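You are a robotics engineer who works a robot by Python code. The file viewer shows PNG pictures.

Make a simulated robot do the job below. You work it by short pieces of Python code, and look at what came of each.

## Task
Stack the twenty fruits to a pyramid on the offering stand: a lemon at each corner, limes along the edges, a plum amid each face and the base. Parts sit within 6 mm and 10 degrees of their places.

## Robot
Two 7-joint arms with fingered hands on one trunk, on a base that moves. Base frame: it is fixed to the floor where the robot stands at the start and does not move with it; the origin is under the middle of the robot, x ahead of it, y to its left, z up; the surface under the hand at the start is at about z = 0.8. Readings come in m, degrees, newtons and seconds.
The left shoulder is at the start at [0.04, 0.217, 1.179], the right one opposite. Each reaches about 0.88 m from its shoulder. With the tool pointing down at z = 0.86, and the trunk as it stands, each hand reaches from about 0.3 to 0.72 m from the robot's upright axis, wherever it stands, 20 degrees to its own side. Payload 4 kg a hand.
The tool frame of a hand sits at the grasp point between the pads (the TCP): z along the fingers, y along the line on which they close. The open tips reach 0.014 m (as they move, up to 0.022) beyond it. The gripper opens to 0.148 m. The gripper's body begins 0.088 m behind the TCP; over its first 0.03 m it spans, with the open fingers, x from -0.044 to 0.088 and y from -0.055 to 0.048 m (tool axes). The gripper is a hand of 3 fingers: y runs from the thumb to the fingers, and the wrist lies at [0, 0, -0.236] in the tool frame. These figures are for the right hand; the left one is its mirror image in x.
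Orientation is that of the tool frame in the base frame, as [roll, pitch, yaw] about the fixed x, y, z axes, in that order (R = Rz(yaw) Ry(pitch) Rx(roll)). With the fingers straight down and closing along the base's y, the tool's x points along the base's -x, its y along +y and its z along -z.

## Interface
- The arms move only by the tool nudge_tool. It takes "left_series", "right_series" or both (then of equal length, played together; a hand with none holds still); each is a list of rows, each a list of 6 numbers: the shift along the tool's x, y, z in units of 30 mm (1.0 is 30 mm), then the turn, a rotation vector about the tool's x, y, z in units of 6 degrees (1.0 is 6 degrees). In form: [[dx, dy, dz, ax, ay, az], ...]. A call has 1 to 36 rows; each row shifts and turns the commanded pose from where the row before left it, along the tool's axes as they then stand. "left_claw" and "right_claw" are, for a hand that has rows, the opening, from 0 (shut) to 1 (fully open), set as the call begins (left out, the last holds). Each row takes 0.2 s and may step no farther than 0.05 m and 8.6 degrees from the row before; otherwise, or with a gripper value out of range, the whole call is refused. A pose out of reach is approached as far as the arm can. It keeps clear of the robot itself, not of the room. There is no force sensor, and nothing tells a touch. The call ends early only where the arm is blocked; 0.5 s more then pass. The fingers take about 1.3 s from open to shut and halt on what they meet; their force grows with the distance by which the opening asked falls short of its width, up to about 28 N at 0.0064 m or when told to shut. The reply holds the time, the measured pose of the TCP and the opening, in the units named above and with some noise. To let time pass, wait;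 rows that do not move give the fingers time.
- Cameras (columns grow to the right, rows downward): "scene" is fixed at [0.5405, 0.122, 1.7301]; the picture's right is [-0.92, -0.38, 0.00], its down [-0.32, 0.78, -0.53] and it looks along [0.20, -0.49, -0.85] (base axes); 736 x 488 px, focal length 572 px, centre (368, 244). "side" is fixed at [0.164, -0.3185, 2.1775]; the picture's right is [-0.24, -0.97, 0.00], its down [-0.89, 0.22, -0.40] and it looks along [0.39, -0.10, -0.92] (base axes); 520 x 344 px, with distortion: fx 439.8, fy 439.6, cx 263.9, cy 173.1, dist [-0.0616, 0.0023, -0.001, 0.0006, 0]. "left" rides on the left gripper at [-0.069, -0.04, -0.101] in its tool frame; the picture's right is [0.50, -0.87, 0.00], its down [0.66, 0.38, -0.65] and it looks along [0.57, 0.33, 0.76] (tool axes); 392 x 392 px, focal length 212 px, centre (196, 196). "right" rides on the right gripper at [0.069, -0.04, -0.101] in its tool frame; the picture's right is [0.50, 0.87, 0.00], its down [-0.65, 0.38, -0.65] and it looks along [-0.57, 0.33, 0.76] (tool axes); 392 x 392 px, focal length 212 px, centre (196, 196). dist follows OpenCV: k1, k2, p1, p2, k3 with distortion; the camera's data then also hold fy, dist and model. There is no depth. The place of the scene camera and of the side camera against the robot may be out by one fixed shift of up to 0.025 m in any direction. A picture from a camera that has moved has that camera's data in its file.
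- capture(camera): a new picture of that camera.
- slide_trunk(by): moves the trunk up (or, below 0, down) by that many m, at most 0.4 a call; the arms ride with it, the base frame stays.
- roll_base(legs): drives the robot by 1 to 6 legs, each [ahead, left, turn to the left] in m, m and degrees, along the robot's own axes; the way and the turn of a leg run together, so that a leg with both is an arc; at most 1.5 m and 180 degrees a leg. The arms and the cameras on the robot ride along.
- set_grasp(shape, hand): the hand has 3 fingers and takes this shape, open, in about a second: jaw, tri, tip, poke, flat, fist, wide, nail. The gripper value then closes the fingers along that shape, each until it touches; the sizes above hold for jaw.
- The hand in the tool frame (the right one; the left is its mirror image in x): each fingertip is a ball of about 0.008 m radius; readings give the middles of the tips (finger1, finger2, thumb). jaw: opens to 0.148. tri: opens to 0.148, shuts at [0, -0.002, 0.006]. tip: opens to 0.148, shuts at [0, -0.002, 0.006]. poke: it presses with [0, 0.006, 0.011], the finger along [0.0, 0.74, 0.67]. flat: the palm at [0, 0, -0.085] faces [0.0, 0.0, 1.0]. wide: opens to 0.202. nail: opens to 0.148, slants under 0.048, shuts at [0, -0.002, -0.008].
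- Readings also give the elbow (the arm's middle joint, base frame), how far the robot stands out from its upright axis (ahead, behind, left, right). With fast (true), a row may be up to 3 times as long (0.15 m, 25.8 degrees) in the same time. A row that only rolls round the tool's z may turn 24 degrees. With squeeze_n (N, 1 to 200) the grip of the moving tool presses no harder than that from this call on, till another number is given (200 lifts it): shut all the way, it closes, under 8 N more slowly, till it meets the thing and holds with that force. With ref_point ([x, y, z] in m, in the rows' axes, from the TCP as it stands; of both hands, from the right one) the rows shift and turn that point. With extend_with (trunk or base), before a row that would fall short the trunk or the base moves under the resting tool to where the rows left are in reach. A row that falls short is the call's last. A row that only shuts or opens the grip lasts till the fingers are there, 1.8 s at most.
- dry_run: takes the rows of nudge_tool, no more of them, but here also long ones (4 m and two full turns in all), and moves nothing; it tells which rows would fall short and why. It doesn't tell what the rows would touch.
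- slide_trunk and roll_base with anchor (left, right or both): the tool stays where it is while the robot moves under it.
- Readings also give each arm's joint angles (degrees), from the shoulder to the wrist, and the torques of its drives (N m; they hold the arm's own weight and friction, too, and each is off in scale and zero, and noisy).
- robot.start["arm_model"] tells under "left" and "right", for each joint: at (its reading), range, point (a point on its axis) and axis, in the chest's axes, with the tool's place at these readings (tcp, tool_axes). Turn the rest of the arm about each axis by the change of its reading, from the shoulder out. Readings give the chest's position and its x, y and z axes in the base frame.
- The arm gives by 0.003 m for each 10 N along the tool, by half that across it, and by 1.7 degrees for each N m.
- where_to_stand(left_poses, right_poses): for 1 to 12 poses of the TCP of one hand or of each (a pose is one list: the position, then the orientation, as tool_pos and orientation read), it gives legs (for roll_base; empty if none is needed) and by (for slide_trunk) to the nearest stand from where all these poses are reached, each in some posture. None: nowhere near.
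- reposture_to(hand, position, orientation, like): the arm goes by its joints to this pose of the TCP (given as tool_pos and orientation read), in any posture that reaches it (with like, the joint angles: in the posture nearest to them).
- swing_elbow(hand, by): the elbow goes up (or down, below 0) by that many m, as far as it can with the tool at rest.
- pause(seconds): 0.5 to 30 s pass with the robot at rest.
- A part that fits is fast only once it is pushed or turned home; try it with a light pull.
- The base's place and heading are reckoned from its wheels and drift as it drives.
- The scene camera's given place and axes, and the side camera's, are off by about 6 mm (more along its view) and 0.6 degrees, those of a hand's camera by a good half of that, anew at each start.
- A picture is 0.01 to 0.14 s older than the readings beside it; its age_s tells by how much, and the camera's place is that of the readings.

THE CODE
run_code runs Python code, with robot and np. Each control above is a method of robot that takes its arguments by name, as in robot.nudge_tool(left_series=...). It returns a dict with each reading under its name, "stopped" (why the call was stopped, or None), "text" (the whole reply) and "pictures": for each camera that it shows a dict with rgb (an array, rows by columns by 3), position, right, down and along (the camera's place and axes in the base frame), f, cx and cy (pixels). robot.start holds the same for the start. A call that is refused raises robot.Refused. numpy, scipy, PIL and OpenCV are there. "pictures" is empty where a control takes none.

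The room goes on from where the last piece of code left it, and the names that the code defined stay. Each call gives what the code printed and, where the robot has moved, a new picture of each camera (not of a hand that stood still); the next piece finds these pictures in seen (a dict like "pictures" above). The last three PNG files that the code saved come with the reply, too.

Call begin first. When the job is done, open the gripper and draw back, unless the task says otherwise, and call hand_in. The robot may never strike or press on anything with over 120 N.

Request:
begin()

```text
The code runs in /workdir/runs/start0.
time: 0.0
left_tool_pos: [0.4905, 0.0114, 1.1037]
left_orientation: [-180.0, 0.0, -180.0]
left_gripper_width: 0.1481
left_shape: jaw
left_fingertips: [[-0.0719, 0.0409, 0.007], [0.0716, 0.0408, 0.0065], [0.0001, -0.0821, 0.0065]]
left_joint angles: [112.1, 12.8, -93.2, 85.6, -106.6, 114.3, -54.9]
left_joint torques: [13.72, 0.12, 6.84, -2.66, 0.09, -0.41, -0.23]
left_elbow: [0.3805, 0.266, 1.3153]
right_tool_pos: [0.3743, -0.37, 1.065]
right_orientation: [179.9, 0.0, 179.9]
right_gripper_width: 0.1477
right_shape: jaw
right_fingertips: [[0.0708, 0.0411, 0.0063], [-0.0714, 0.041, 0.0051], [0.0006, -0.0816, 0.0061]]
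right_joint angles: [-16.0, 132.8, 10.2, 119.5, -77.2, 74.4, 100.7]
right_joint torques: [9.87, 7.12, 4.87, -2.38, 0.13, 0.13, -0.11]
right_elbow: [0.1383, -0.4867, 1.4124]
trunk travel left (down, up): [-0.35, 0.156]
robot x, y, heading: [0.0006, 0.002, -0.1]
stands out: [0.585, 0.276, 0.329, 0.564]
chest position: [0.0047, -0.0025, 1.1786]
chest axes: [[1.0, 0.0, -0.004], [0.0, 1.0, 0.0015], [0.004, -0.0015, 1.0]]
at 0 s; pictures: scene, right, left, side
```

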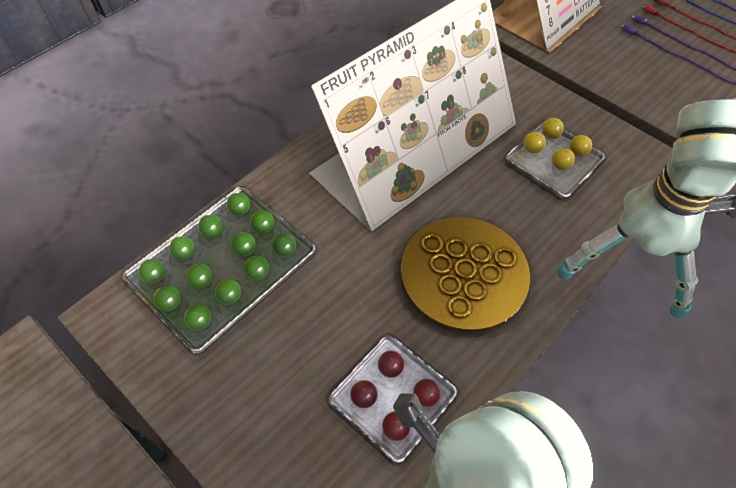

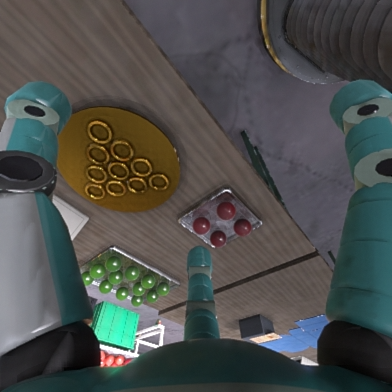

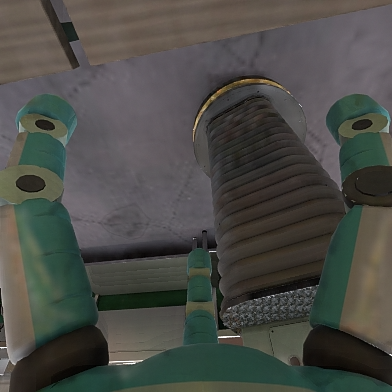

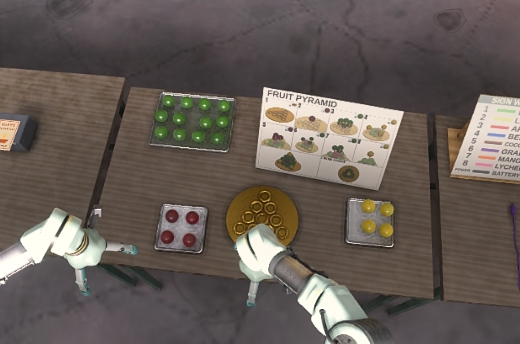

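```python
from PIL import Image
import cv2, time
s=robot.start
print(s.keys())
for k,v in s['pictures'].items():
    print(k,{a:b for a,b in v.items() if a!='rgb'})
print(s['arm_model'])
def save(img,name,box=None,sc=1):
    im=Image.fromarray(img)
    if box: im=im.crop(box)
    im=im.resize((int(im.width*sc),int(im.height*sc)),Image.LANCZOS)
    im.save(name)
save(s['pictures']['scene']['rgb'],'a.png',(300,0,540,240),4.5)
save(s['pictures']['scene']['rgb'],'b.png',(380,200,550,340),6)
save(s['pictures']['side']['rgb'],'c.png',(130,70,430,270),4)
```

```text
dict_keys(['stopped', 'text', 'time', 'left_tool_pos', 'left_orientation', 'left_gripper_width', 'left_shape', 'left_fingertips', 'left_joint angles', 'left_joint torques', 'left_elbow', 'right_tool_pos', 'right_orientation', 'right_gripper_width', 'right_shape', 'right_fingertips', 'right_joint angles', 'right_joint torques', 'right_elbow', 'trunk travel left (down, up)', 'robot x, y, heading', 'stands out', 'chest position', 'chest axes', 'pictures', 'arm_model'])
scene {'position': array([0.5405, 0.122 , 1.7301]), 'right': array([-0.9244, -0.3814,  0.    ]), 'down': array([-0.3229,  0.7826, -0.5323]), 'along': array([ 0.203 , -0.492 , -0.8466]), 'f': 571.9, 'cx': 368.0, 'cy': 244.0, 'age_s': 0.034}
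right {'position': array([ 0.3051, -0.4102,  1.1657]), 'right': array([-0.5   ,  0.866 ,  0.0014]), 'down': array([0.655 , 0.3771, 0.6548]), 'along': array([ 0.5666,  0.3284, -0.7557]), 'f': 211.7, 'cx': 196.0, 'cy': 196.0, 'age_s': 0.049}
left {'position': array([ 0.5589, -0.028 ,  1.2035]), 'right': array([-4.994e-01, -8.663e-01, -3.000e-04]), 'down': array([-0.6555,  0.3777,  0.6539]), 'along': array([-0.5664,  0.3267, -0.7565]), 'f': 211.7, 'cx': 196.0, 'cy': 196.0, 'age_s': 0.042}
side {'position': array([ 0.164 , -0.3185,  2.1775]), 'right': array([-0.2444, -0.9697,  0.    ]), 'down': array([-0.8889,  0.224 , -0.3996]), 'along': array([ 0.3875, -0.0977, -0.9167]), 'f': 439.8, 'cx': 263.9, 'cy': 173.1, 'fy': 439.6, 'dist': array([-0.0616,  0.0023, -0.001 ,  0.0006,  0.    ]), 'model': 'radial', 'age_s': 0.051}
{'left': {'at': [112.11, 12.81, -93.2, 85.58, -106.56, 114.29, -54.93], 'range': [[-66.0, 170.0], [-23.0, 147.0], [-147.0, 147.0], [2.0, 144.0], [-164.0, 164.0], [-164.0, 164.0], [-172.0, 172.0]], 'point': [[0.0352, 0.1482, 0.0007], [0.0352, 0.2183, 0.0006], [0.1341, 0.2427, 0.0412], [0.3714, 0.2703, 0.1369], [0.4242, 0.1944, 0.1535], [0.4798, 0.0143, 0.1653], [0.4802, 0.0142, 0.1103]], 'axis': [[0.0, -1.0, 0.0015], [-0.3802, 0.0014, 0.9249], [-0.9019, -0.2223, -0.3704], [0.3681, 0.053, -0.9283], [-0.2948, 0.9535, -0.0625], [0.4935, 0.7101, 0.5022], [-0.0071, 0.0022, 1.0]], 'slides': [False, False, False, False, False, False, False], 'tcp': [0.4815, 0.0138, -0.0704], 'tool_axes': [[-1.0, -0.0006, -0.0071], [-0.0005, 1.0, -0.0022], [0.0071, -0.0022, -1.0]]}, 'right': {'at': [-16.04, 132.78, 10.23, 119.54, -77.16, 74.4, 100.75], 'range': [[-66.0, 170.0], [-23.0, 147.0], [-147.0, 147.0], [2.0, 144.0], [-164.0, 164.0], [-164.0, 164.0], [-172.0, 172.0]], 'point': [[0.0352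, -0.1446, 0.0012], [0.0352, -0.2148, 0.0013], [0.0555, -0.2951, 0.073], [0.1324, -0.4789, 0.2361], [0.2196, -0.4548, 0.2114], [0.3638, -0.3668, 0.1269], [0.3642, -0.3668, 0.0719]], 'axis': [[0.0, -1.0, 0.0015], [-0.9622, 0.0004, 0.2725], [0.1851, -0.7329, 0.6546], [0.0259, 0.6695, 0.7423], [0.7634, 0.4662, -0.4471], [-0.1581, 0.8502, -0.5022], [0.0068, -0.0011, -1.0]], 'slides': [False, False, False, False, False, False, False], 'tcp': [0.3654, -0.367, -0.1088], 'tool_axes': [[-1.0, -0.0001, -0.0068], [-0.0001, 1.0, -0.0011], [0.0068, -0.0011, -1.0]]}}
at 0 s; pictures: a.png, b.png, c.png
```

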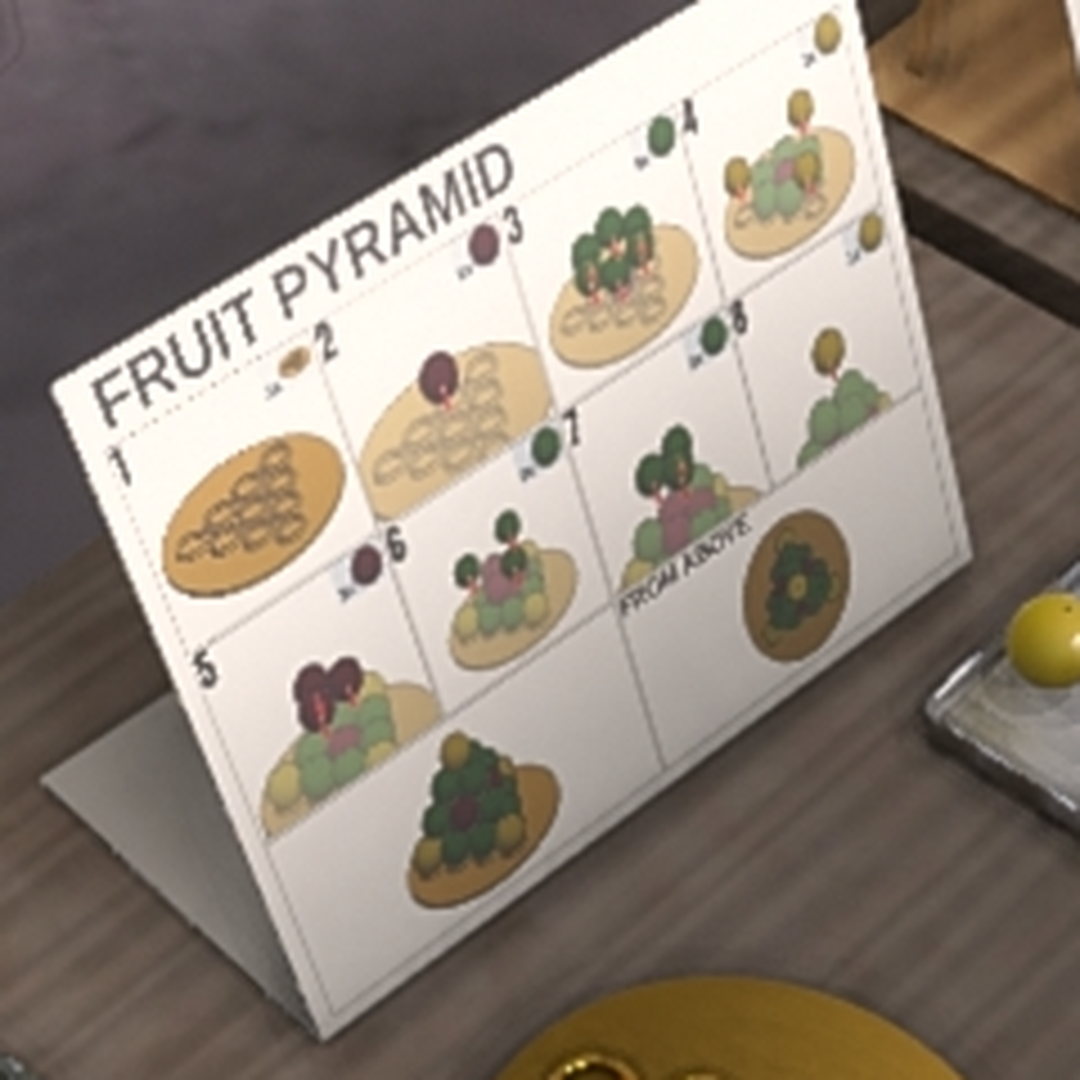

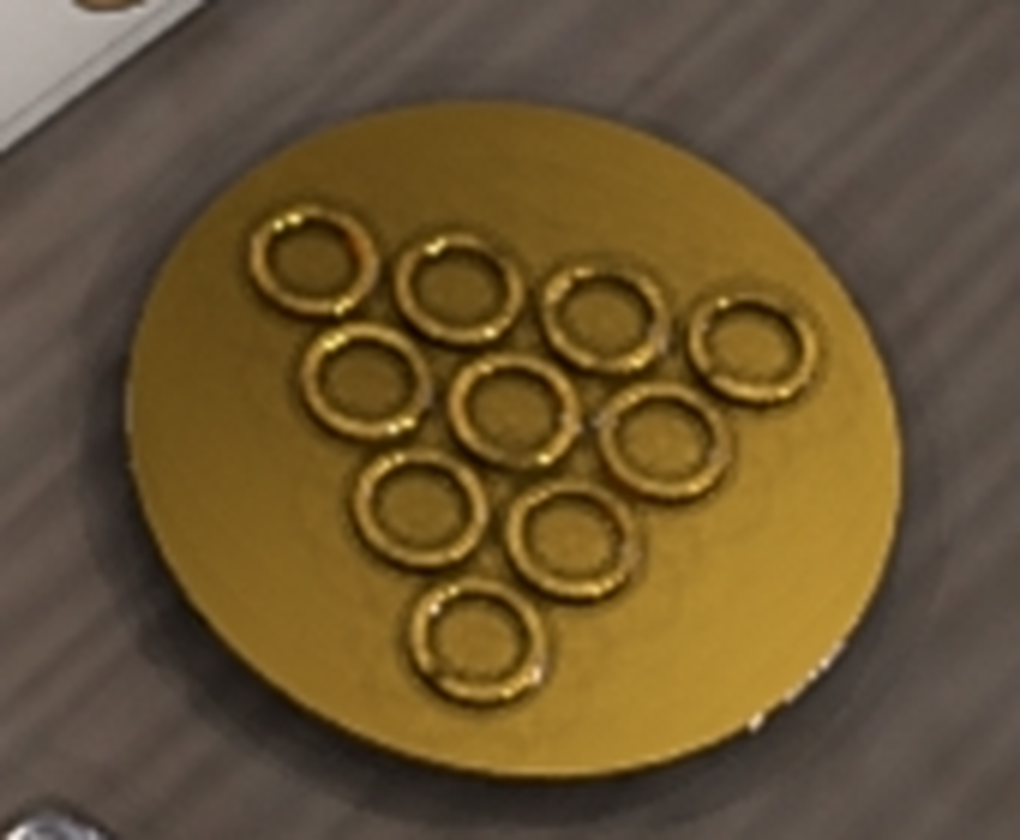

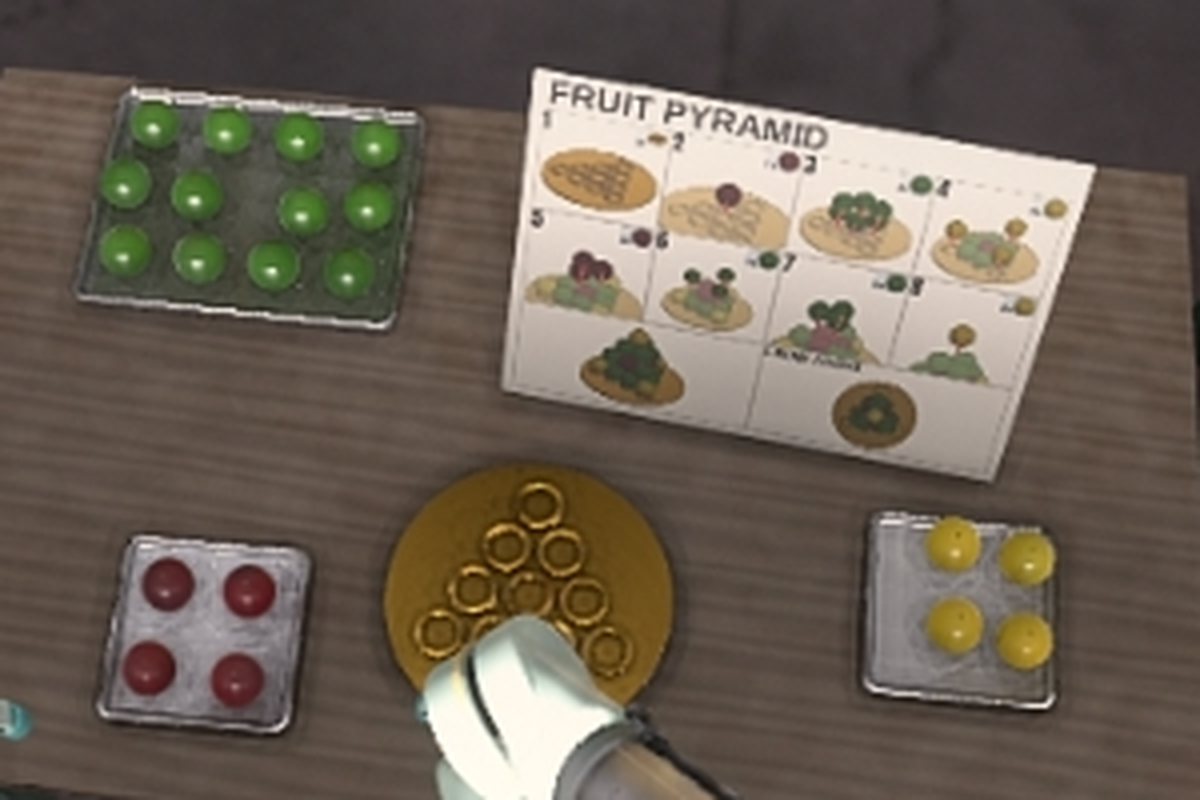

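```python
from scipy.spatial.transform import Rotation as Rot
from scipy.optimize import least_squares
def camR(c): return np.array([c['right'],c['down'],c['along']],float)
def ray(c,uv):
    u,v=uv
    x=(u-c['cx'])/c['f']; y=(v-c['cy'])/c.get('fy',c['f'])
    if 'dist' in c:
        K=np.array([[c['f'],0,c['cx']],[0,c['fy'],c['cy']],[0,0,1]])
        x,y=cv2.undistortPoints(np.array([[[u,v]]],float),K,np.array(c['dist']))[0,0]
    d=camR(c).T@np.array([x,y,1.]); return d/np.linalg.norm(d)
def proj(c,P):
    P=np.atleast_2d(P); q=(P-c['position'])@camR(c).T
    x=q[:,0]/q[:,2]; y=q[:,1]/q[:,2]
    if 'dist' in c:
        k1,k2,p1,p2,k3=c['dist']; r2=x*x+y*y; f=1+k1*r2+k2*r2**2+k3*r2**3
        x,y=x*f+2*p1*x*y+p2*(r2+2*x*x), y*f+p1*(r2+2*y*y)+2*p2*x*y
    return np.c_[c['cx']+c['f']*x,c['cy']+c.get('fy',c['f'])*y]
def onz(c,uv,z):
    d=ray(c,uv); return c['position']+d*(z-c['position'][2])/d[2]
def tri(obs):
    A=np.zeros((3,3));b=np.zeros(3)
    for c,uv in obs:
        d=ray(c,uv);M=np.eye(3)-np.outer(d,d);A+=M;b+=M@c['position']
    P=np.linalg.solve(A,b)
    return P,[np.linalg.norm(np.cross(P-c['position'],ray(c,uv))) for c,uv in obs]
S0=s['pictures']
np.set_printoptions(precision=4,suppress=True,linewidth=160)
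sc=S0['scene'];sd=S0['side']
def c2(x,y): return (130+x/4,70+y/4)
def b2(x,y): return (380+x/6,200+y/6)
pairs={'plumFL':((364,394),c2(168,584)),'plumFR':((391,363),c2(250,590)),'plumNR':((427,392),c2(237,680)),'plumNL':((396,426),c2(149,668)),
'lemFL':((535,142),c2(953,543)),'lemFR':((553,128),c2(1027,558)),'lemNR':((582,145),c2(1023,641)),'lemNL':((564,159),c2(955,625)),
'limeFL':((152,271),c2(155,125)),'limeFR':((239,204),c2(375,145)),'limeNR':((285,244),c2(350,273)),'limeNL':((198,317),c2(125,251)),
'ringF':(b2(313,260),c2(540,505)),'ringC':(b2(514,410),c2(530,595)),'ringNL':(b2(478,640),c2(438,632)),'ringNR':(b2(753,347),c2(608,650)),
'cardTL':((312,85),c2(533,68)),'cardBL':((372,231),c2(502,390)),'cardBR':((516,125),c2(993,481))}
for k,(a,b) in pairs.items():
    P,e=tri([(sc,a),(sd,b)]);print(k,P,np.round(e,4))
save(S0['scene']['rgb'],'a.png',(110,170,330,370),5)
save(S0['scene']['rgb'],'b.png',(490,100,620,210),8)
save(S0['right']['rgb'],'c.png',None,3)
```

```text
plumFL [ 0.6562 -0.1378  0.8331] [0.0026 0.0026]
plumFR [ 0.6347 -0.2013  0.8354] [0.0023 0.0023]
plumNR [ 0.5642 -0.1778  0.8366] [0.0023 0.0023]
plumNL [ 0.5915 -0.1111  0.8315] [0.0029 0.0029]
lemFL [ 0.5319 -0.7567  0.8432] [0.0029 0.0029]
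lemFR [ 0.5059 -0.8111  0.8415] [0.0025 0.0025]
lemNR [ 0.4407 -0.7823  0.8462] [0.0026 0.0026]
lemNL [ 0.4669 -0.7357  0.8417] [0.0031 0.0031]
limeFL [ 1.0922 -0.198   0.8323] [0.001 0.001]
limeFR [ 1.0189 -0.3862  0.8368] [0.0006 0.0006]
limeNR [ 0.896  -0.3382  0.8381] [0.0002 0.0002]
limeNL [ 0.9695 -0.1519  0.8317] [0.0001 0.0001]
ringF [ 0.6474 -0.4437  0.8388] [0.0021 0.0021]
ringC [ 0.575  -0.4169  0.8385] [0.0026 0.0026]
ringNL [ 0.5621 -0.3389  0.841 ] [0.0029 0.0029]
ringNR [ 0.5152 -0.4648  0.8403] [0.0032 0.0032]
cardTL [ 0.8967 -0.5013  1.0831] [0.0011 0.0011]
cardBL [ 0.7654 -0.4405  0.8154] [0.0015 0.0015]
cardBR [ 0.582  -0.8159  0.8169] [0.0036 0.0036]
at 0 s; pictures: a.png, b.png, c.png
```

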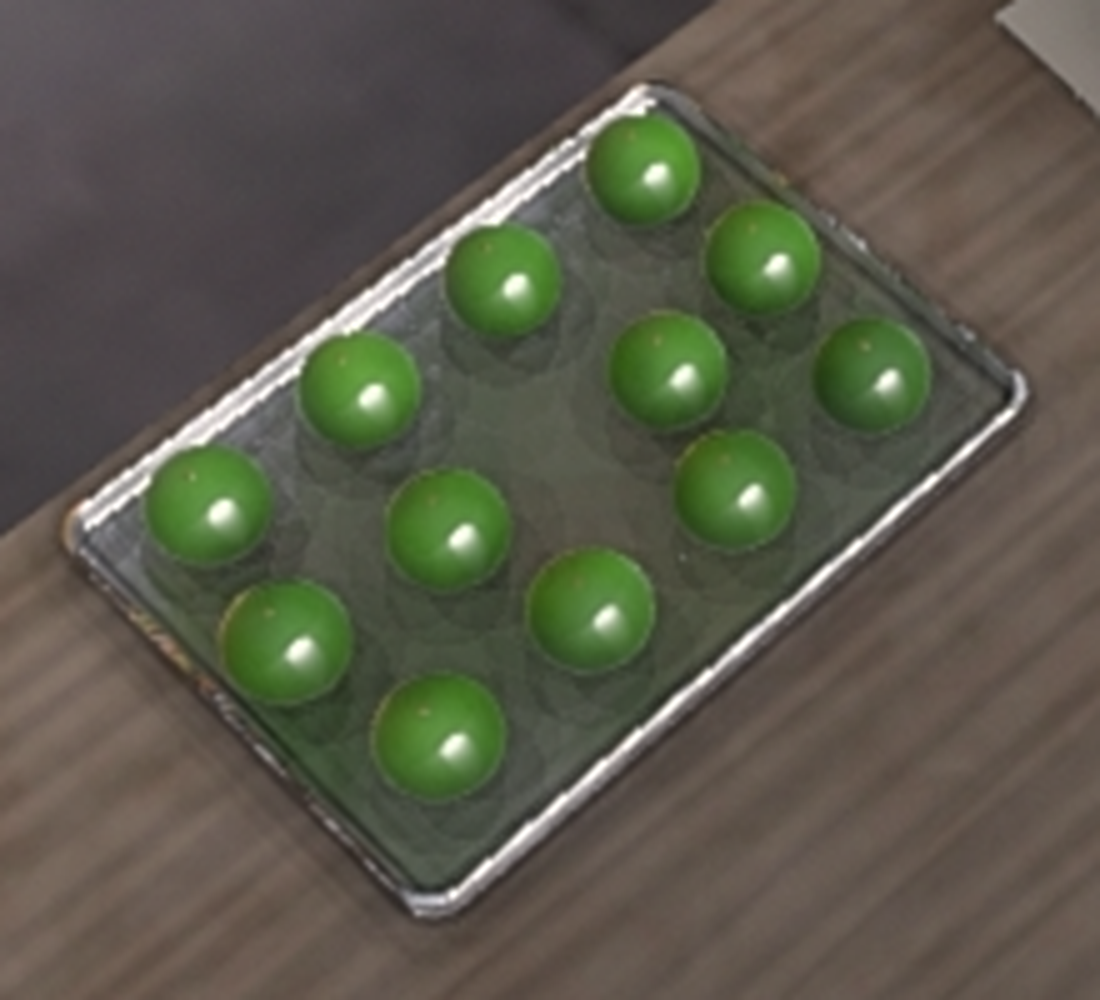

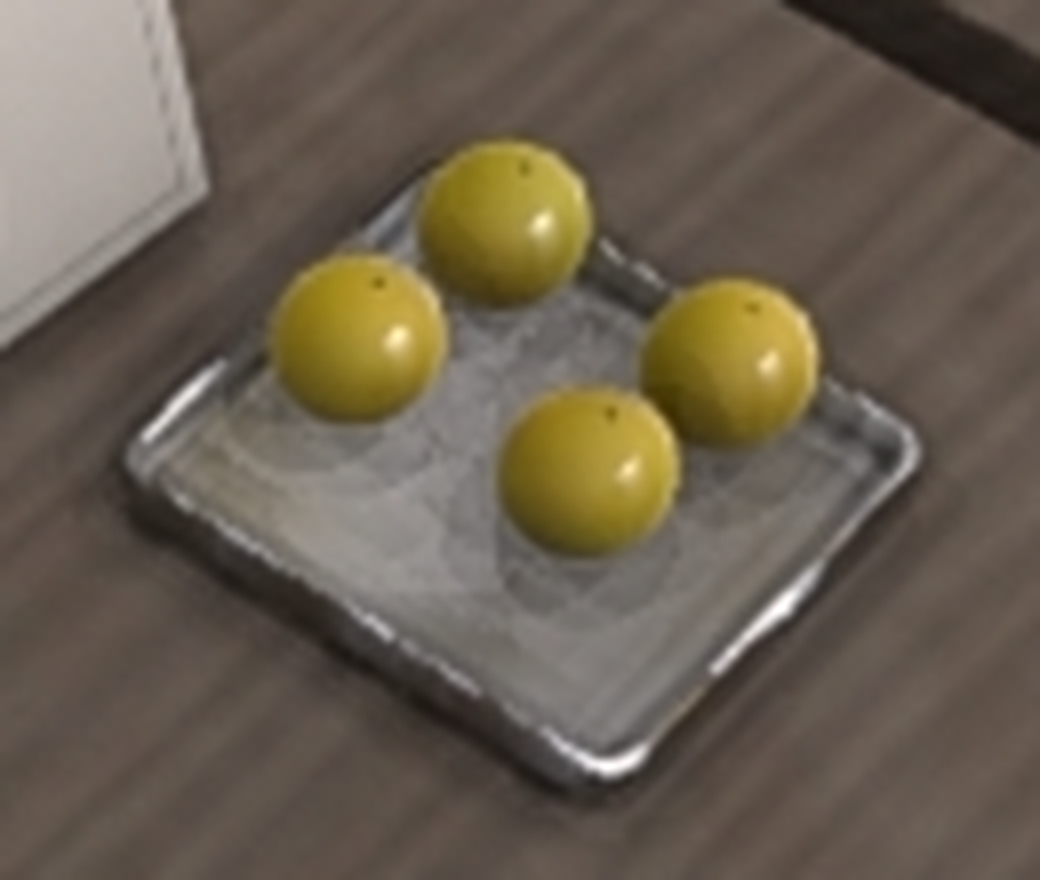

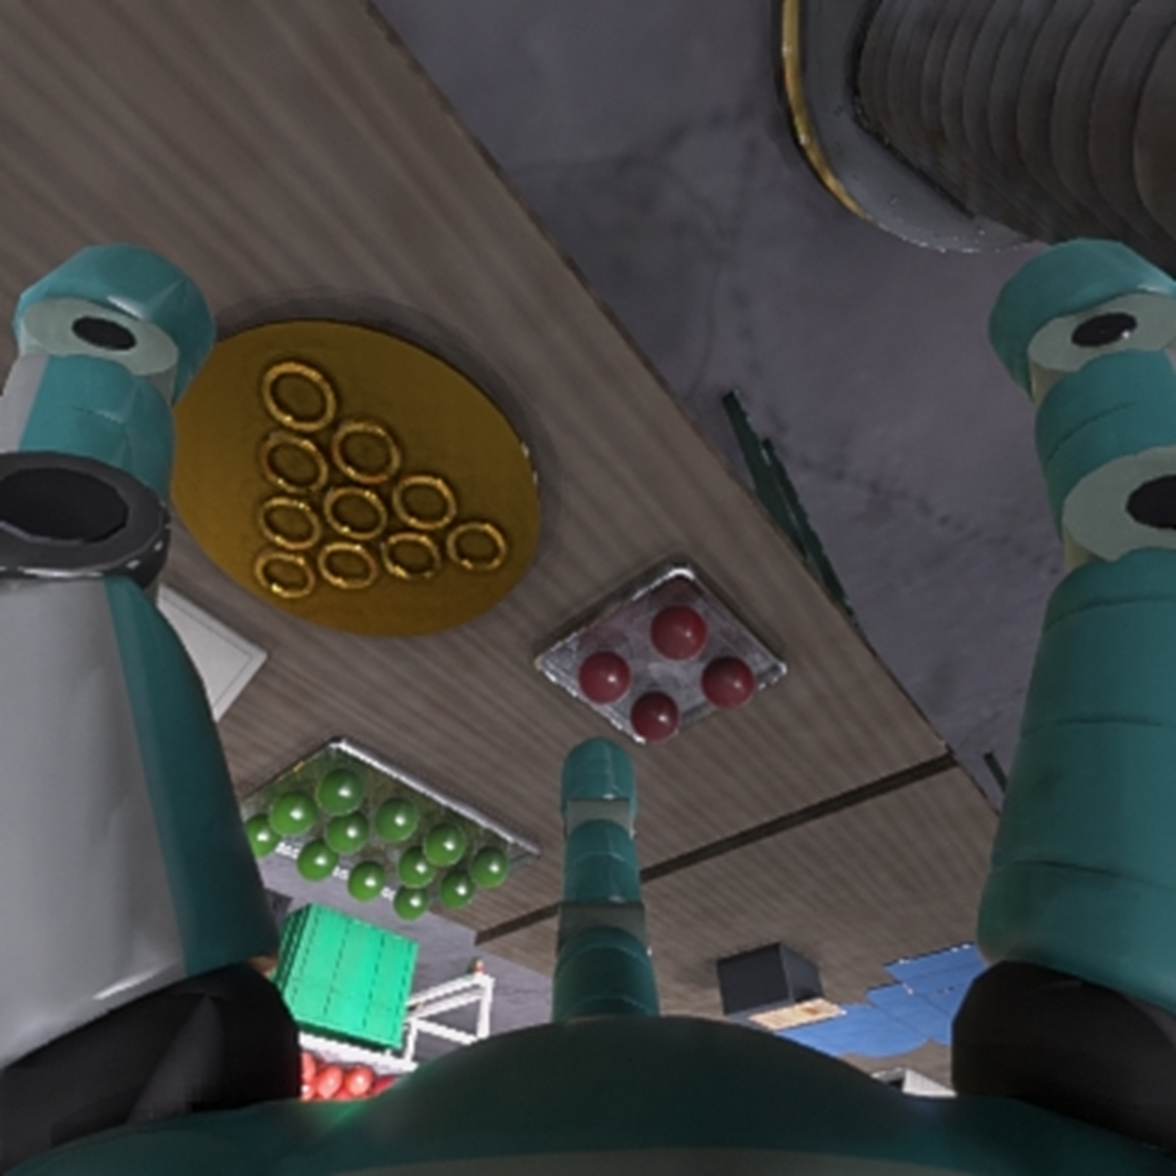

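```python
for uv in [(103,263),(200,274),(300,286),(434,299),(131,87),(428,113),(112,170)]:
    print(uv,onz(sd,uv,0.812))
for uv in [(610,255),(520,372),(58,316),(320,125),(200,487)]:
    print(uv,onz(sc,uv,0.812))
for uv in [(123,0),(316,250)]:
    print(uv,onz(S0['right'],uv,0.80))
save(S0['left']['rgb'],'a.png',None,3)
save(S0['side']['rgb'],'b.png',None,3)
print(robot.where_to_stand(left_poses=[[1.09,-0.2,0.84,180,0,180],[1.02,-0.39,0.84,180,0,180],[0.575,-0.417,0.86,180,0,180]]))
```

```text
(103, 263) [0.5655 0.1021 0.812 ]
(200, 274) [ 0.4591 -0.189   0.812 ]
(300, 286) [ 0.3486 -0.4789  0.812 ]
(434, 299) [ 0.2076 -0.8645  0.812 ]
(131, 87) [ 1.2028 -0.0682  0.812 ]
(428, 113) [ 0.8264 -1.1008  0.812 ]
(112, 170) [0.8794 0.0377 0.812 ]
(610, 255) [ 0.3322 -0.562   0.812 ]
(520, 372) [ 0.4312 -0.2756  0.812 ]
(58, 316) [ 1.2072 -0.0657  0.812 ]
(320, 125) [ 0.9744 -0.6551  0.812 ]
(200, 487) [0.8292 0.0814 0.812 ]
(123, 0) [ 0.3407 -0.4959  0.8   ]
(316, 250) [0.5852 0.1593 0.8   ]
{'stopped': None, 'text': 'legs: [[0.3, -0.075, 0.0], [0.0, 0.0, -90.0]]\nby: -0.2', 'legs': [[0.3, -0.075, 0.0], [0.0, 0.0, -90.0]], 'by': -0.2, 'pictures': {}}
at 0 s; pictures: scene, side, a.png, b.png
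```

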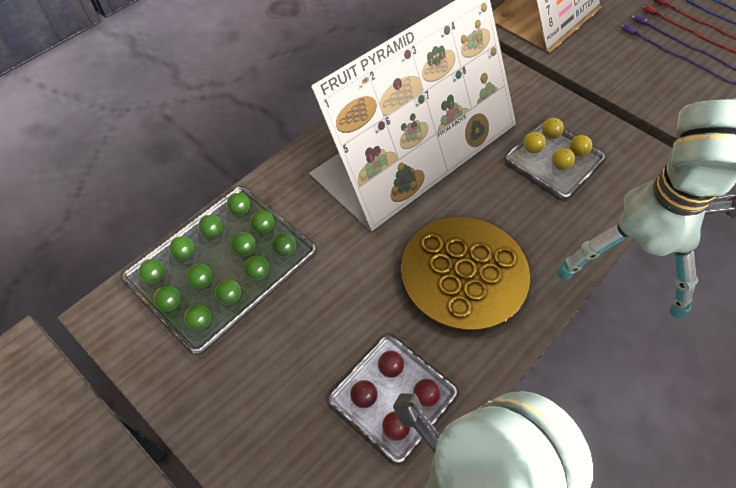

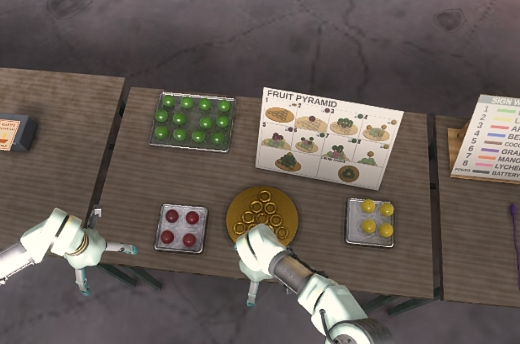

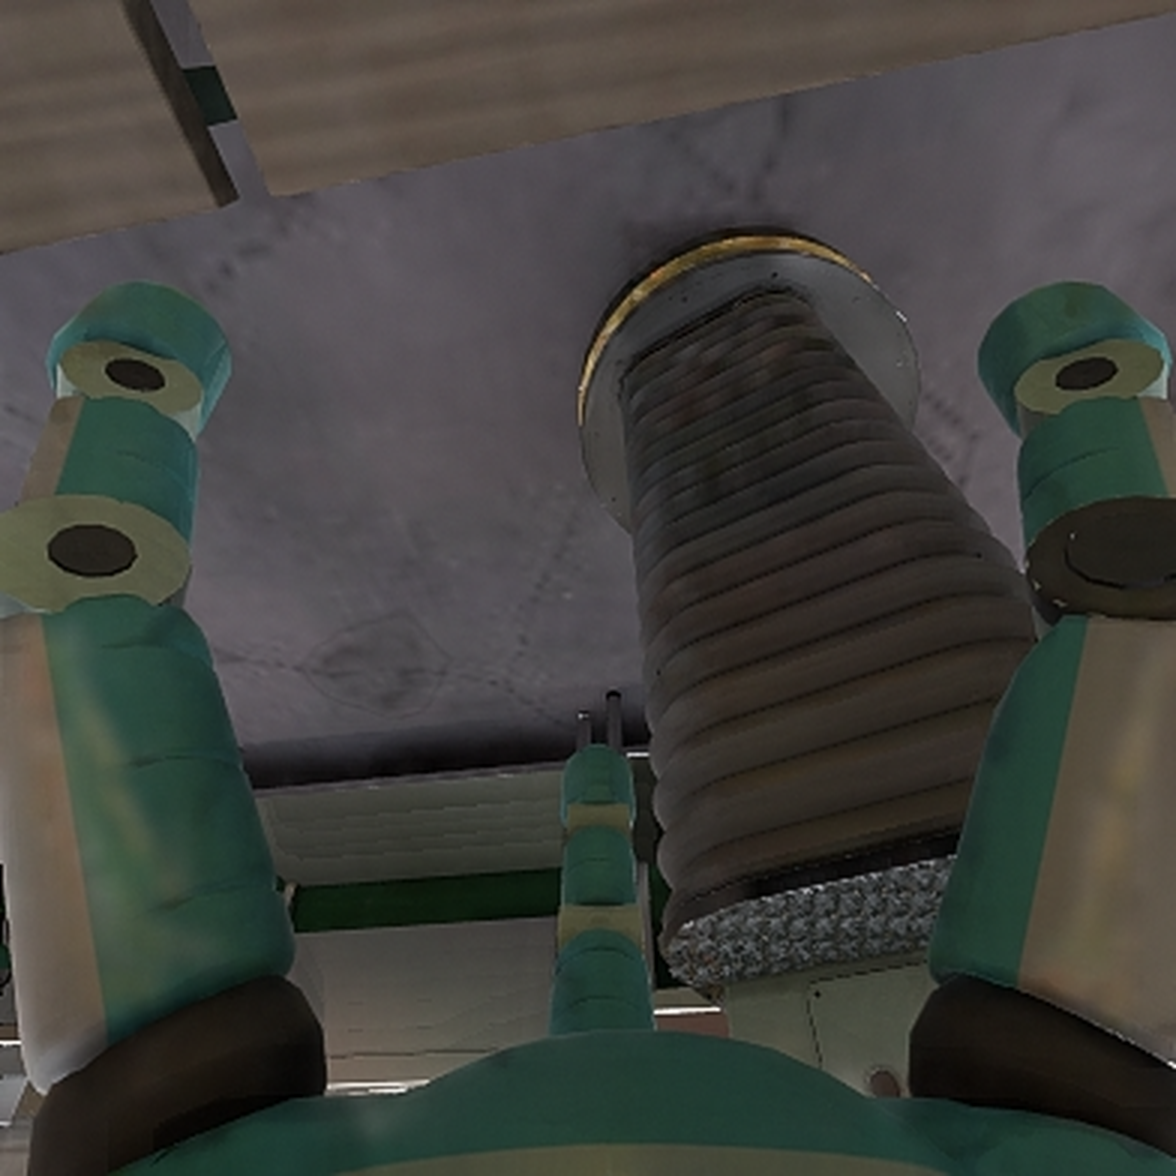

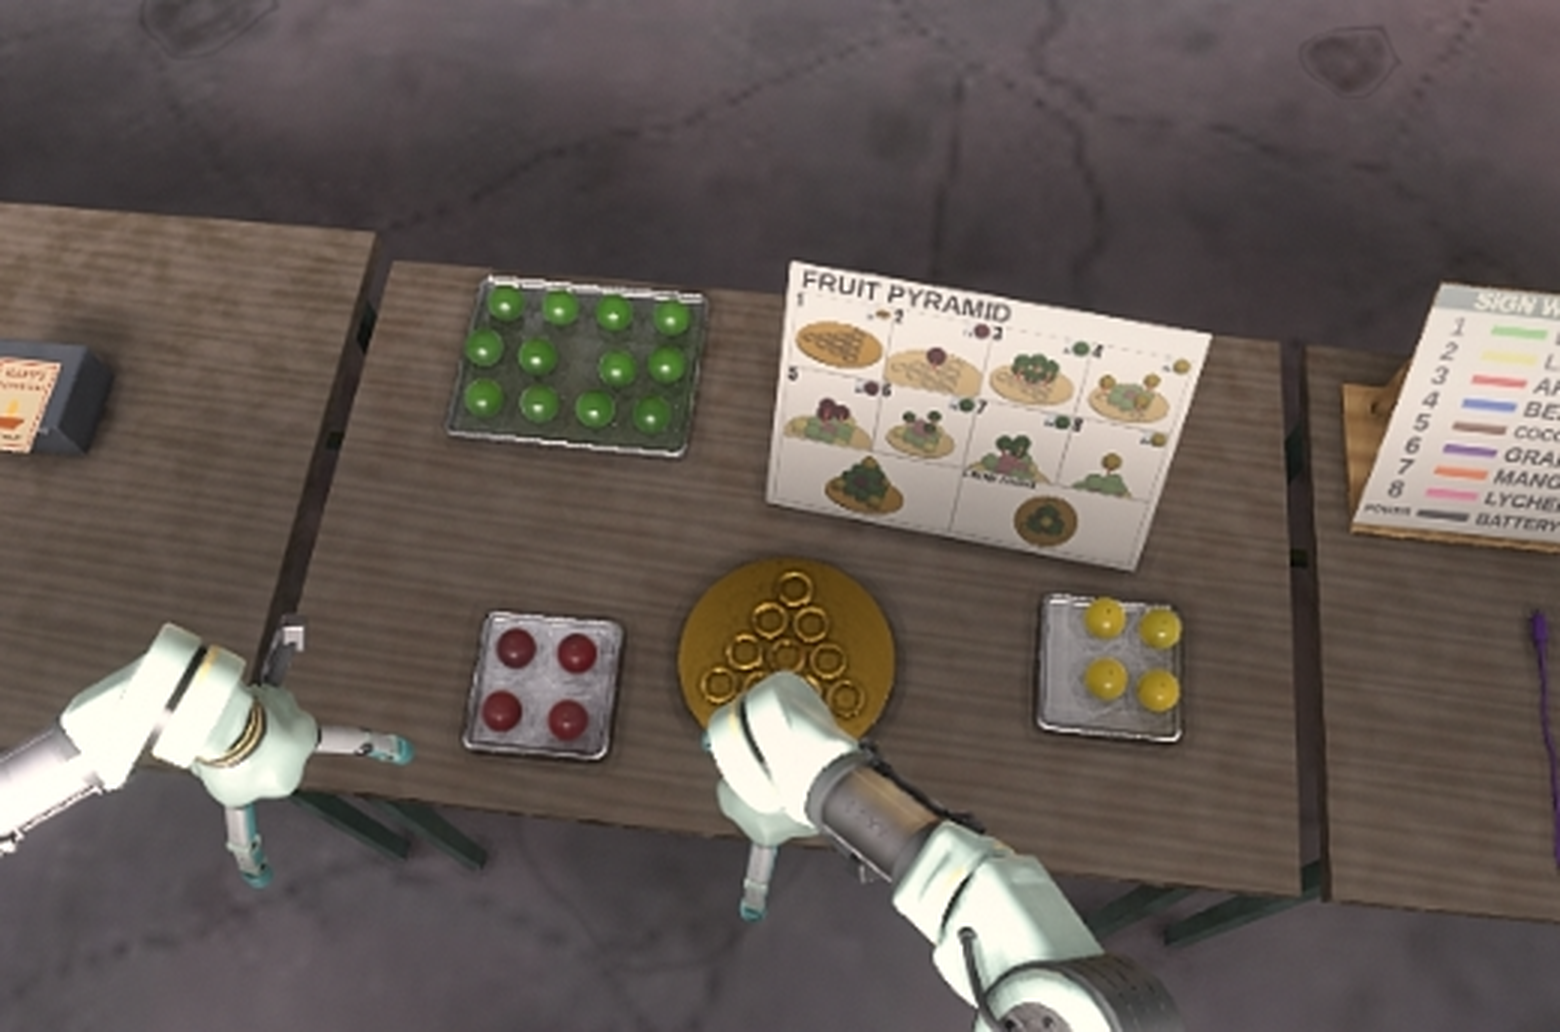

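```python
L0=S0['left']
for z in (0.05,0.12,0.2):
    print(z,[onz(L0,np.array(uv)/3,z) for uv in [(620,375),(700,318),(775,285),(815,305)]])
for z in (0.02,0.08):
    print('disc',z,[np.linalg.norm(onz(L0,np.array(uv)/3,z)[:2]) for uv in [(578,410),(620,300),(740,232),(860,270),(918,370),(630,530)]])
for z in (0.85,0.9,0.95,1.0):
    print('waist',z,[onz(L0,np.array(uv)/3,z) for uv in [(665,945),(720,905),(850,868),(950,850)]])
AM=s['arm_model']
def fk(h,q):
    m=AM[h]; R=np.eye(3); t=np.zeros(3); pts=[];axs=[]
    for i in range(7):
        a=np.array(m['axis'][i]);a=a/np.linalg.norm(a);p=np.array(m['point'][i])
        pts.append(R@p+t);axs.append(R@a)
        Ri=Rot.from_rotvec(a*np.radians(q[i]-m['at'][i])).as_matrix()
        t=R@(p-Ri@p)+t; R=R@Ri
    return R@np.array(m['tcp'])+t, R@np.array(m['tool_axes']).T, np.array(pts),np.array(axs)
print(fk('left',AM['left']['at'])[:2])
print(fk('left',[0,0,0,0,0,0,0]))
print(fk('right',[0,0,0,0,0,0,0]))
```

```text
0.05 [array([0.1195, 0.1569, 0.05  ]), array([ 0.1399, -0.0131,  0.05  ]), array([ 0.1263, -0.1452,  0.05  ]), array([ 0.0605, -0.1945,  0.05  ])]
0.12 [array([0.1462, 0.1456, 0.12  ]), array([ 0.1653, -0.014 ,  0.12  ]), array([ 0.1526, -0.1381,  0.12  ]), array([ 0.0907, -0.1844,  0.12  ])]
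0.2 [array([0.1766, 0.1328, 0.2   ]), array([ 0.1944, -0.015 ,  0.2   ]), array([ 0.1826, -0.13  ,  0.2   ]), array([ 0.1253, -0.1728,  0.2   ])]
disc 0.02 [np.float64(0.2810583163741909), np.float64(0.24813641885470766), np.float64(0.25604938370541647), np.float64(0.29030523919173723), np.float64(0.3723127541568936), np.float64(0.3842579612357094)]
disc 0.08 [np.float64(0.27558113753055913), np.float64(0.26134464720939155), np.float64(0.26876919331566934), np.float64(0.2846605142853744), np.float64(0.3430657433996022), np.float64(0.34785719322566633)]
waist 0.85 [array([-0.3457,  0.3664,  0.85  ]), array([-0.2607,  0.2474,  0.85  ]), array([-0.2423,  0.0745,  0.85  ]), array([-0.2553, -0.0362,  0.85  ])]
waist 0.9 [array([-0.2178,  0.3106,  0.9   ]), array([-0.1448,  0.2085,  0.9   ]), array([-0.1289,  0.06  ,  0.9   ]), array([-0.1401, -0.035 ,  0.9   ])]
waist 0.95 [array([-0.0898,  0.2548,  0.95  ]), array([-0.0288,  0.1695,  0.95  ]), array([-0.0156,  0.0455,  0.95  ]), array([-0.025 , -0.0339,  0.95  ])]
waist 1.0 [array([0.0381, 0.199 , 1.    ]), array([0.0871, 0.1306, 1.    ]), array([0.0977, 0.031 , 1.    ]), array([ 0.0902, -0.0327,  1.    ])]
(array([ 0.4815,  0.0138, -0.0704]), array([[-1.    , -0.0005,  0.0071],
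       [-0.0006,  1.    , -0.0022],
       [-0.0071, -0.0022, -1.    ]]))
(array([ 0.0387,  0.217 , -0.8782]), array([[ 0.0001,  1.    ,  0.0043],
       [ 1.    , -0.0002, -0.0015],
       [-0.0015,  0.0043, -1.    ]]), array([[ 0.0352,  0.1482,  0.0007],
       [ 0.0352,  0.2183,  0.0006],
       [ 0.0356,  0.2182, -0.1091],
       [ 0.0667,  0.2178, -0.3645],
       [ 0.0369,  0.2177, -0.4536],
       [ 0.0377,  0.2174, -0.6425],
       [ 0.0379,  0.2173, -0.6975]]), array([[ 0.    , -1.    ,  0.0015],
       [ 1.    ,  0.    ,  0.0041],
       [-0.0041,  0.0015,  1.    ],
       [ 0.    , -1.    ,  0.0015],
       [-0.0041,  0.0015,  1.    ],
       [-0.0022, -0.8651,  0.5015],
       [-0.0043,  0.0015,  1.    ]]))
(array([ 0.0389, -0.2162, -0.8774]), array([[-0.0002,  1.    ,  0.0041],
       [ 1.    ,  0.0002, -0.0015],
       [-0.0015,  0.0041, -1.    ]]), array([[ 0.0352, -0.1446,  0.0012],
       [ 0.0352, -0.2148,  0.0013],
       [ 0.0357, -0.215 , -0.1082],
       [ 0.0668, -0.2154, -0.3638],
       [ 0.0371, -0.2156, -0.4528],
       [ 0.0379, -0.2158, -0.6417],
       [ 0.0381, -0.216 , -0.6967]]), array([[ 0.    , -1.    ,  0.0015],
       [-1.    , -0.    , -0.004 ],
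       [ 0.004 , -0.0016, -1.    ],
       [-0.    , -1.    ,  0.0015],
       [ 0.004 , -0.0016, -1.    ],
       [ 0.0021, -0.8667, -0.4988],
       [ 0.0041, -0.0015, -1.    ]]))
at 0 s; pictures: none, as the robot has not moved
```

```python
LAST={'r':s}
def rd(r):
    LAST['r']=r
    if r.get('stopped'): print('STOPPED:',r['stopped'])
    return r
th=np.radians(-56)
d=np.array([0.21,-0.123])
a=d@[np.cos(th),np.sin(th)]; l=d@[-np.sin(th),np.cos(th)]
r=rd(robot.roll_base(legs=[[0,0,-56],[a,l,0]]))
print(r['text'])
```

```text
time: 5.4
left_tool_pos: [0.4866, -0.5391, 1.1039]
left_orientation: [179.8, -0.1, 122.5]
left_gripper_width: 0.1481
left_shape: jaw
left_fingertips: [[-0.0719, 0.0409, 0.007], [0.0716, 0.0408, 0.0065], [0.0001, -0.0821, 0.0065]]
left_joint angles: [112.1, 12.8, -93.2, 85.6, -106.5, 114.4, -54.9]
left_joint torques: [13.72, 0.46, 6.74, -3.01, 0.06, -0.42, -0.28]
left_elbow: [0.6439, -0.3037, 1.3145]
right_tool_pos: [0.1038, -0.6465, 1.0642]
right_orientation: [179.8, -0.2, 122.5]
right_gripper_width: 0.1477
right_shape: jaw
right_fingertips: [[0.0708, 0.0411, 0.0063], [-0.0714, 0.041, 0.0051], [0.0006, -0.0816, 0.0061]]
right_joint angles: [-16.0, 132.7, 10.2, 119.5, -77.1, 74.5, 100.6]
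right_joint torques: [9.29, 7.5, 5.14, -2.42, 0.17, 0.07, -0.1]
right_elbow: [-0.1174, -0.5077, 1.4127]
trunk travel left (down, up): [-0.35, 0.156]
robot x, y, heading: [0.213, -0.1327, -57.1]
stands out: [0.584, 0.276, 0.328, 0.564]
chest position: [0.2166, -0.1377, 1.1791]
chest axes: [[0.5389, -0.8424, -0.0035], [0.8424, 0.5389, 0.0017], [0.0005, -0.0039, 1.0]]
at 5 s; pictures: scene, right, left, side
```

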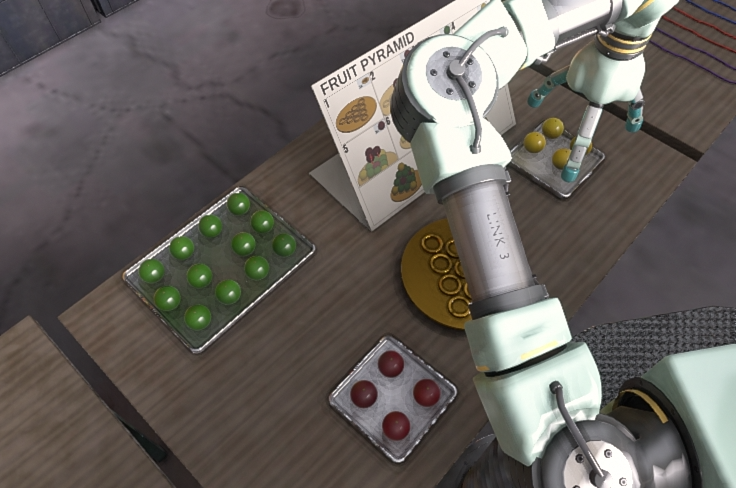

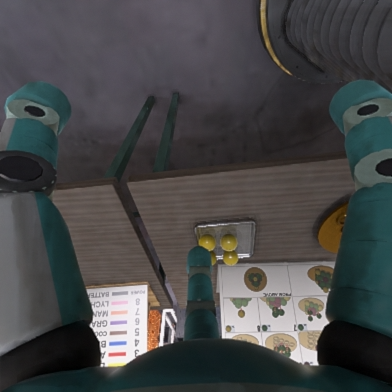

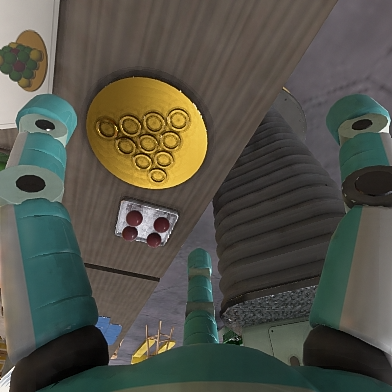

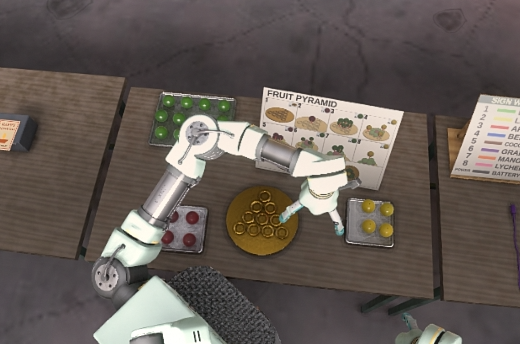

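```python
RD=np.diag([-1.,1,-1])
def Rz(a): return Rot.from_euler('z',a,degrees=True).as_matrix()
def mkR(yaw,tilt=0,az=0):
    v=np.radians(tilt)*np.array([np.sin(np.radians(az)),-np.cos(np.radians(az)),0])
    return Rot.from_rotvec(v).as_matrix()@Rz(yaw)@RD
def split(R):
    z=R[:,2]; ax=np.cross([0,0,-1.],z); n=np.linalg.norm(ax)
    v=ax/n*np.arctan2(n,-z[2]) if n>1e-9 else np.zeros(3)
    Y=Rot.from_rotvec(-v).as_matrix()@R@RD
    return v,np.degrees(np.arctan2(Y[1,0],Y[0,0]))
def pose(h='left',r=None):
    r=r or LAST['r']
    return np.array(r[h+'_tool_pos']),Rot.from_euler('xyz',r[h+'_orientation'],degrees=True).as_matrix()
def wrap(a): return (a+180)%360-180
def path(p0,R0,p1,R1,dyaw=None,v=0.03,w=7.0,ease=True):
    v0,y0=split(R0);v1,y1=split(R1);dy=wrap(y1-y0)
    if dyaw is not None: dy+=360*round((dyaw-dy)/360)
    ang=np.hypot(abs(dy),np.degrees(np.linalg.norm(v1-v0)))*1.05
    n=max(1,int(np.ceil(max(np.linalg.norm(p1-p0)/v,ang/w))))
    if ease and n>=2:
        st=np.r_[0.35,0.7,np.ones(max(n-2,0)),0.7,0.35]
    else: st=np.ones(n)
    u=np.cumsum(st)/st.sum()
    return [(p0+(p1-p0)*k,Rot.from_rotvec(v0+(v1-v0)*k).as_matrix()@Rz(y0+dy*k)@RD) for k in u]
def torows(p,R,poses):
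    rows=[]
    for p1,R1 in poses:
        rows.append([float(x) for x in np.r_[R.T@(p1-p)/0.03,np.degrees(Rot.from_matrix(R.T@R1).as_rotvec())/6]]);p,R=p1,R1
    return rows
def go(p1,R1=None,h='left',dyaw=None,v=0.03,w=7.0,claw=None,check=True,**kw):
    p0,R0=pose(h); p1=np.array(p1,float)
    if R1 is None: R1=R0
    rows=torows(p0,R0,path(p0,R0,p1,R1,dyaw,v,w))
    for i in range(0,len(rows),36):
        a={h+'_series':rows[i:i+36]}
        if claw is not None: a[h+'_claw']=claw
        r=rd(robot.nudge_tool(**a,**kw))
        if r['stopped']: raise RuntimeError(r['text'])
    p,R=pose(h)
    e=np.linalg.norm(p-p1);ea=np.degrees(Rot.from_matrix(R.T@R1).magnitude())
    if check and (e>0.004 or ea>2): raise RuntimeError('off by %.4f %.1f\n'%(e,ea)+r['text'])
    return r
def dry(wps,h='left'):
    p0,R0=pose(h);ps=[];p,R=p0,R0
    for w_ in wps:
        ps+=path(p,R,np.array(w_[0],float),w_[1],w_[2] if len(w_)>2 else None,v=0.1,w=30,ease=False);p,R=ps[-1]
    return robot.dry_run(**{h+'_series':torows(p0,R0,ps)})
def cap(c='left'):
    r=robot.capture(camera=c)
    if 'left_tool_pos' in r: LAST['r']=r
    pic=dict(r['pictures'][c]); 
    if c in('left','right'): pic['tp'],pic['tR']=pose(c)
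    pic['name']=c
    return pic
r=robot.capture(camera='left');print(r.keys());print(r['text'])
for i in range(4):
    r=robot.capture(camera='left');print(r.get('left_tool_pos'),r.get('left_orientation'),r['pictures']['left']['position'])
print(dry([([0.57,-0.47,1.0],mkR(-57))])['text'])
```

```text
dict_keys(['stopped', 'text', 'taken', 'pictures'])
taken
None None [ 0.4908 -0.619   1.2039]
None None [ 0.4908 -0.619   1.2039]
None None [ 0.4908 -0.619   1.2039]
None None [ 0.4908 -0.619   1.2039]
every row is in reach
left fingertips at the last pose, as now bent (base frame): [[0.644, -0.506, 0.995], [0.567, -0.387, 0.994], [0.502, -0.514, 0.995]]
at 5 s; pictures: scene, side
```

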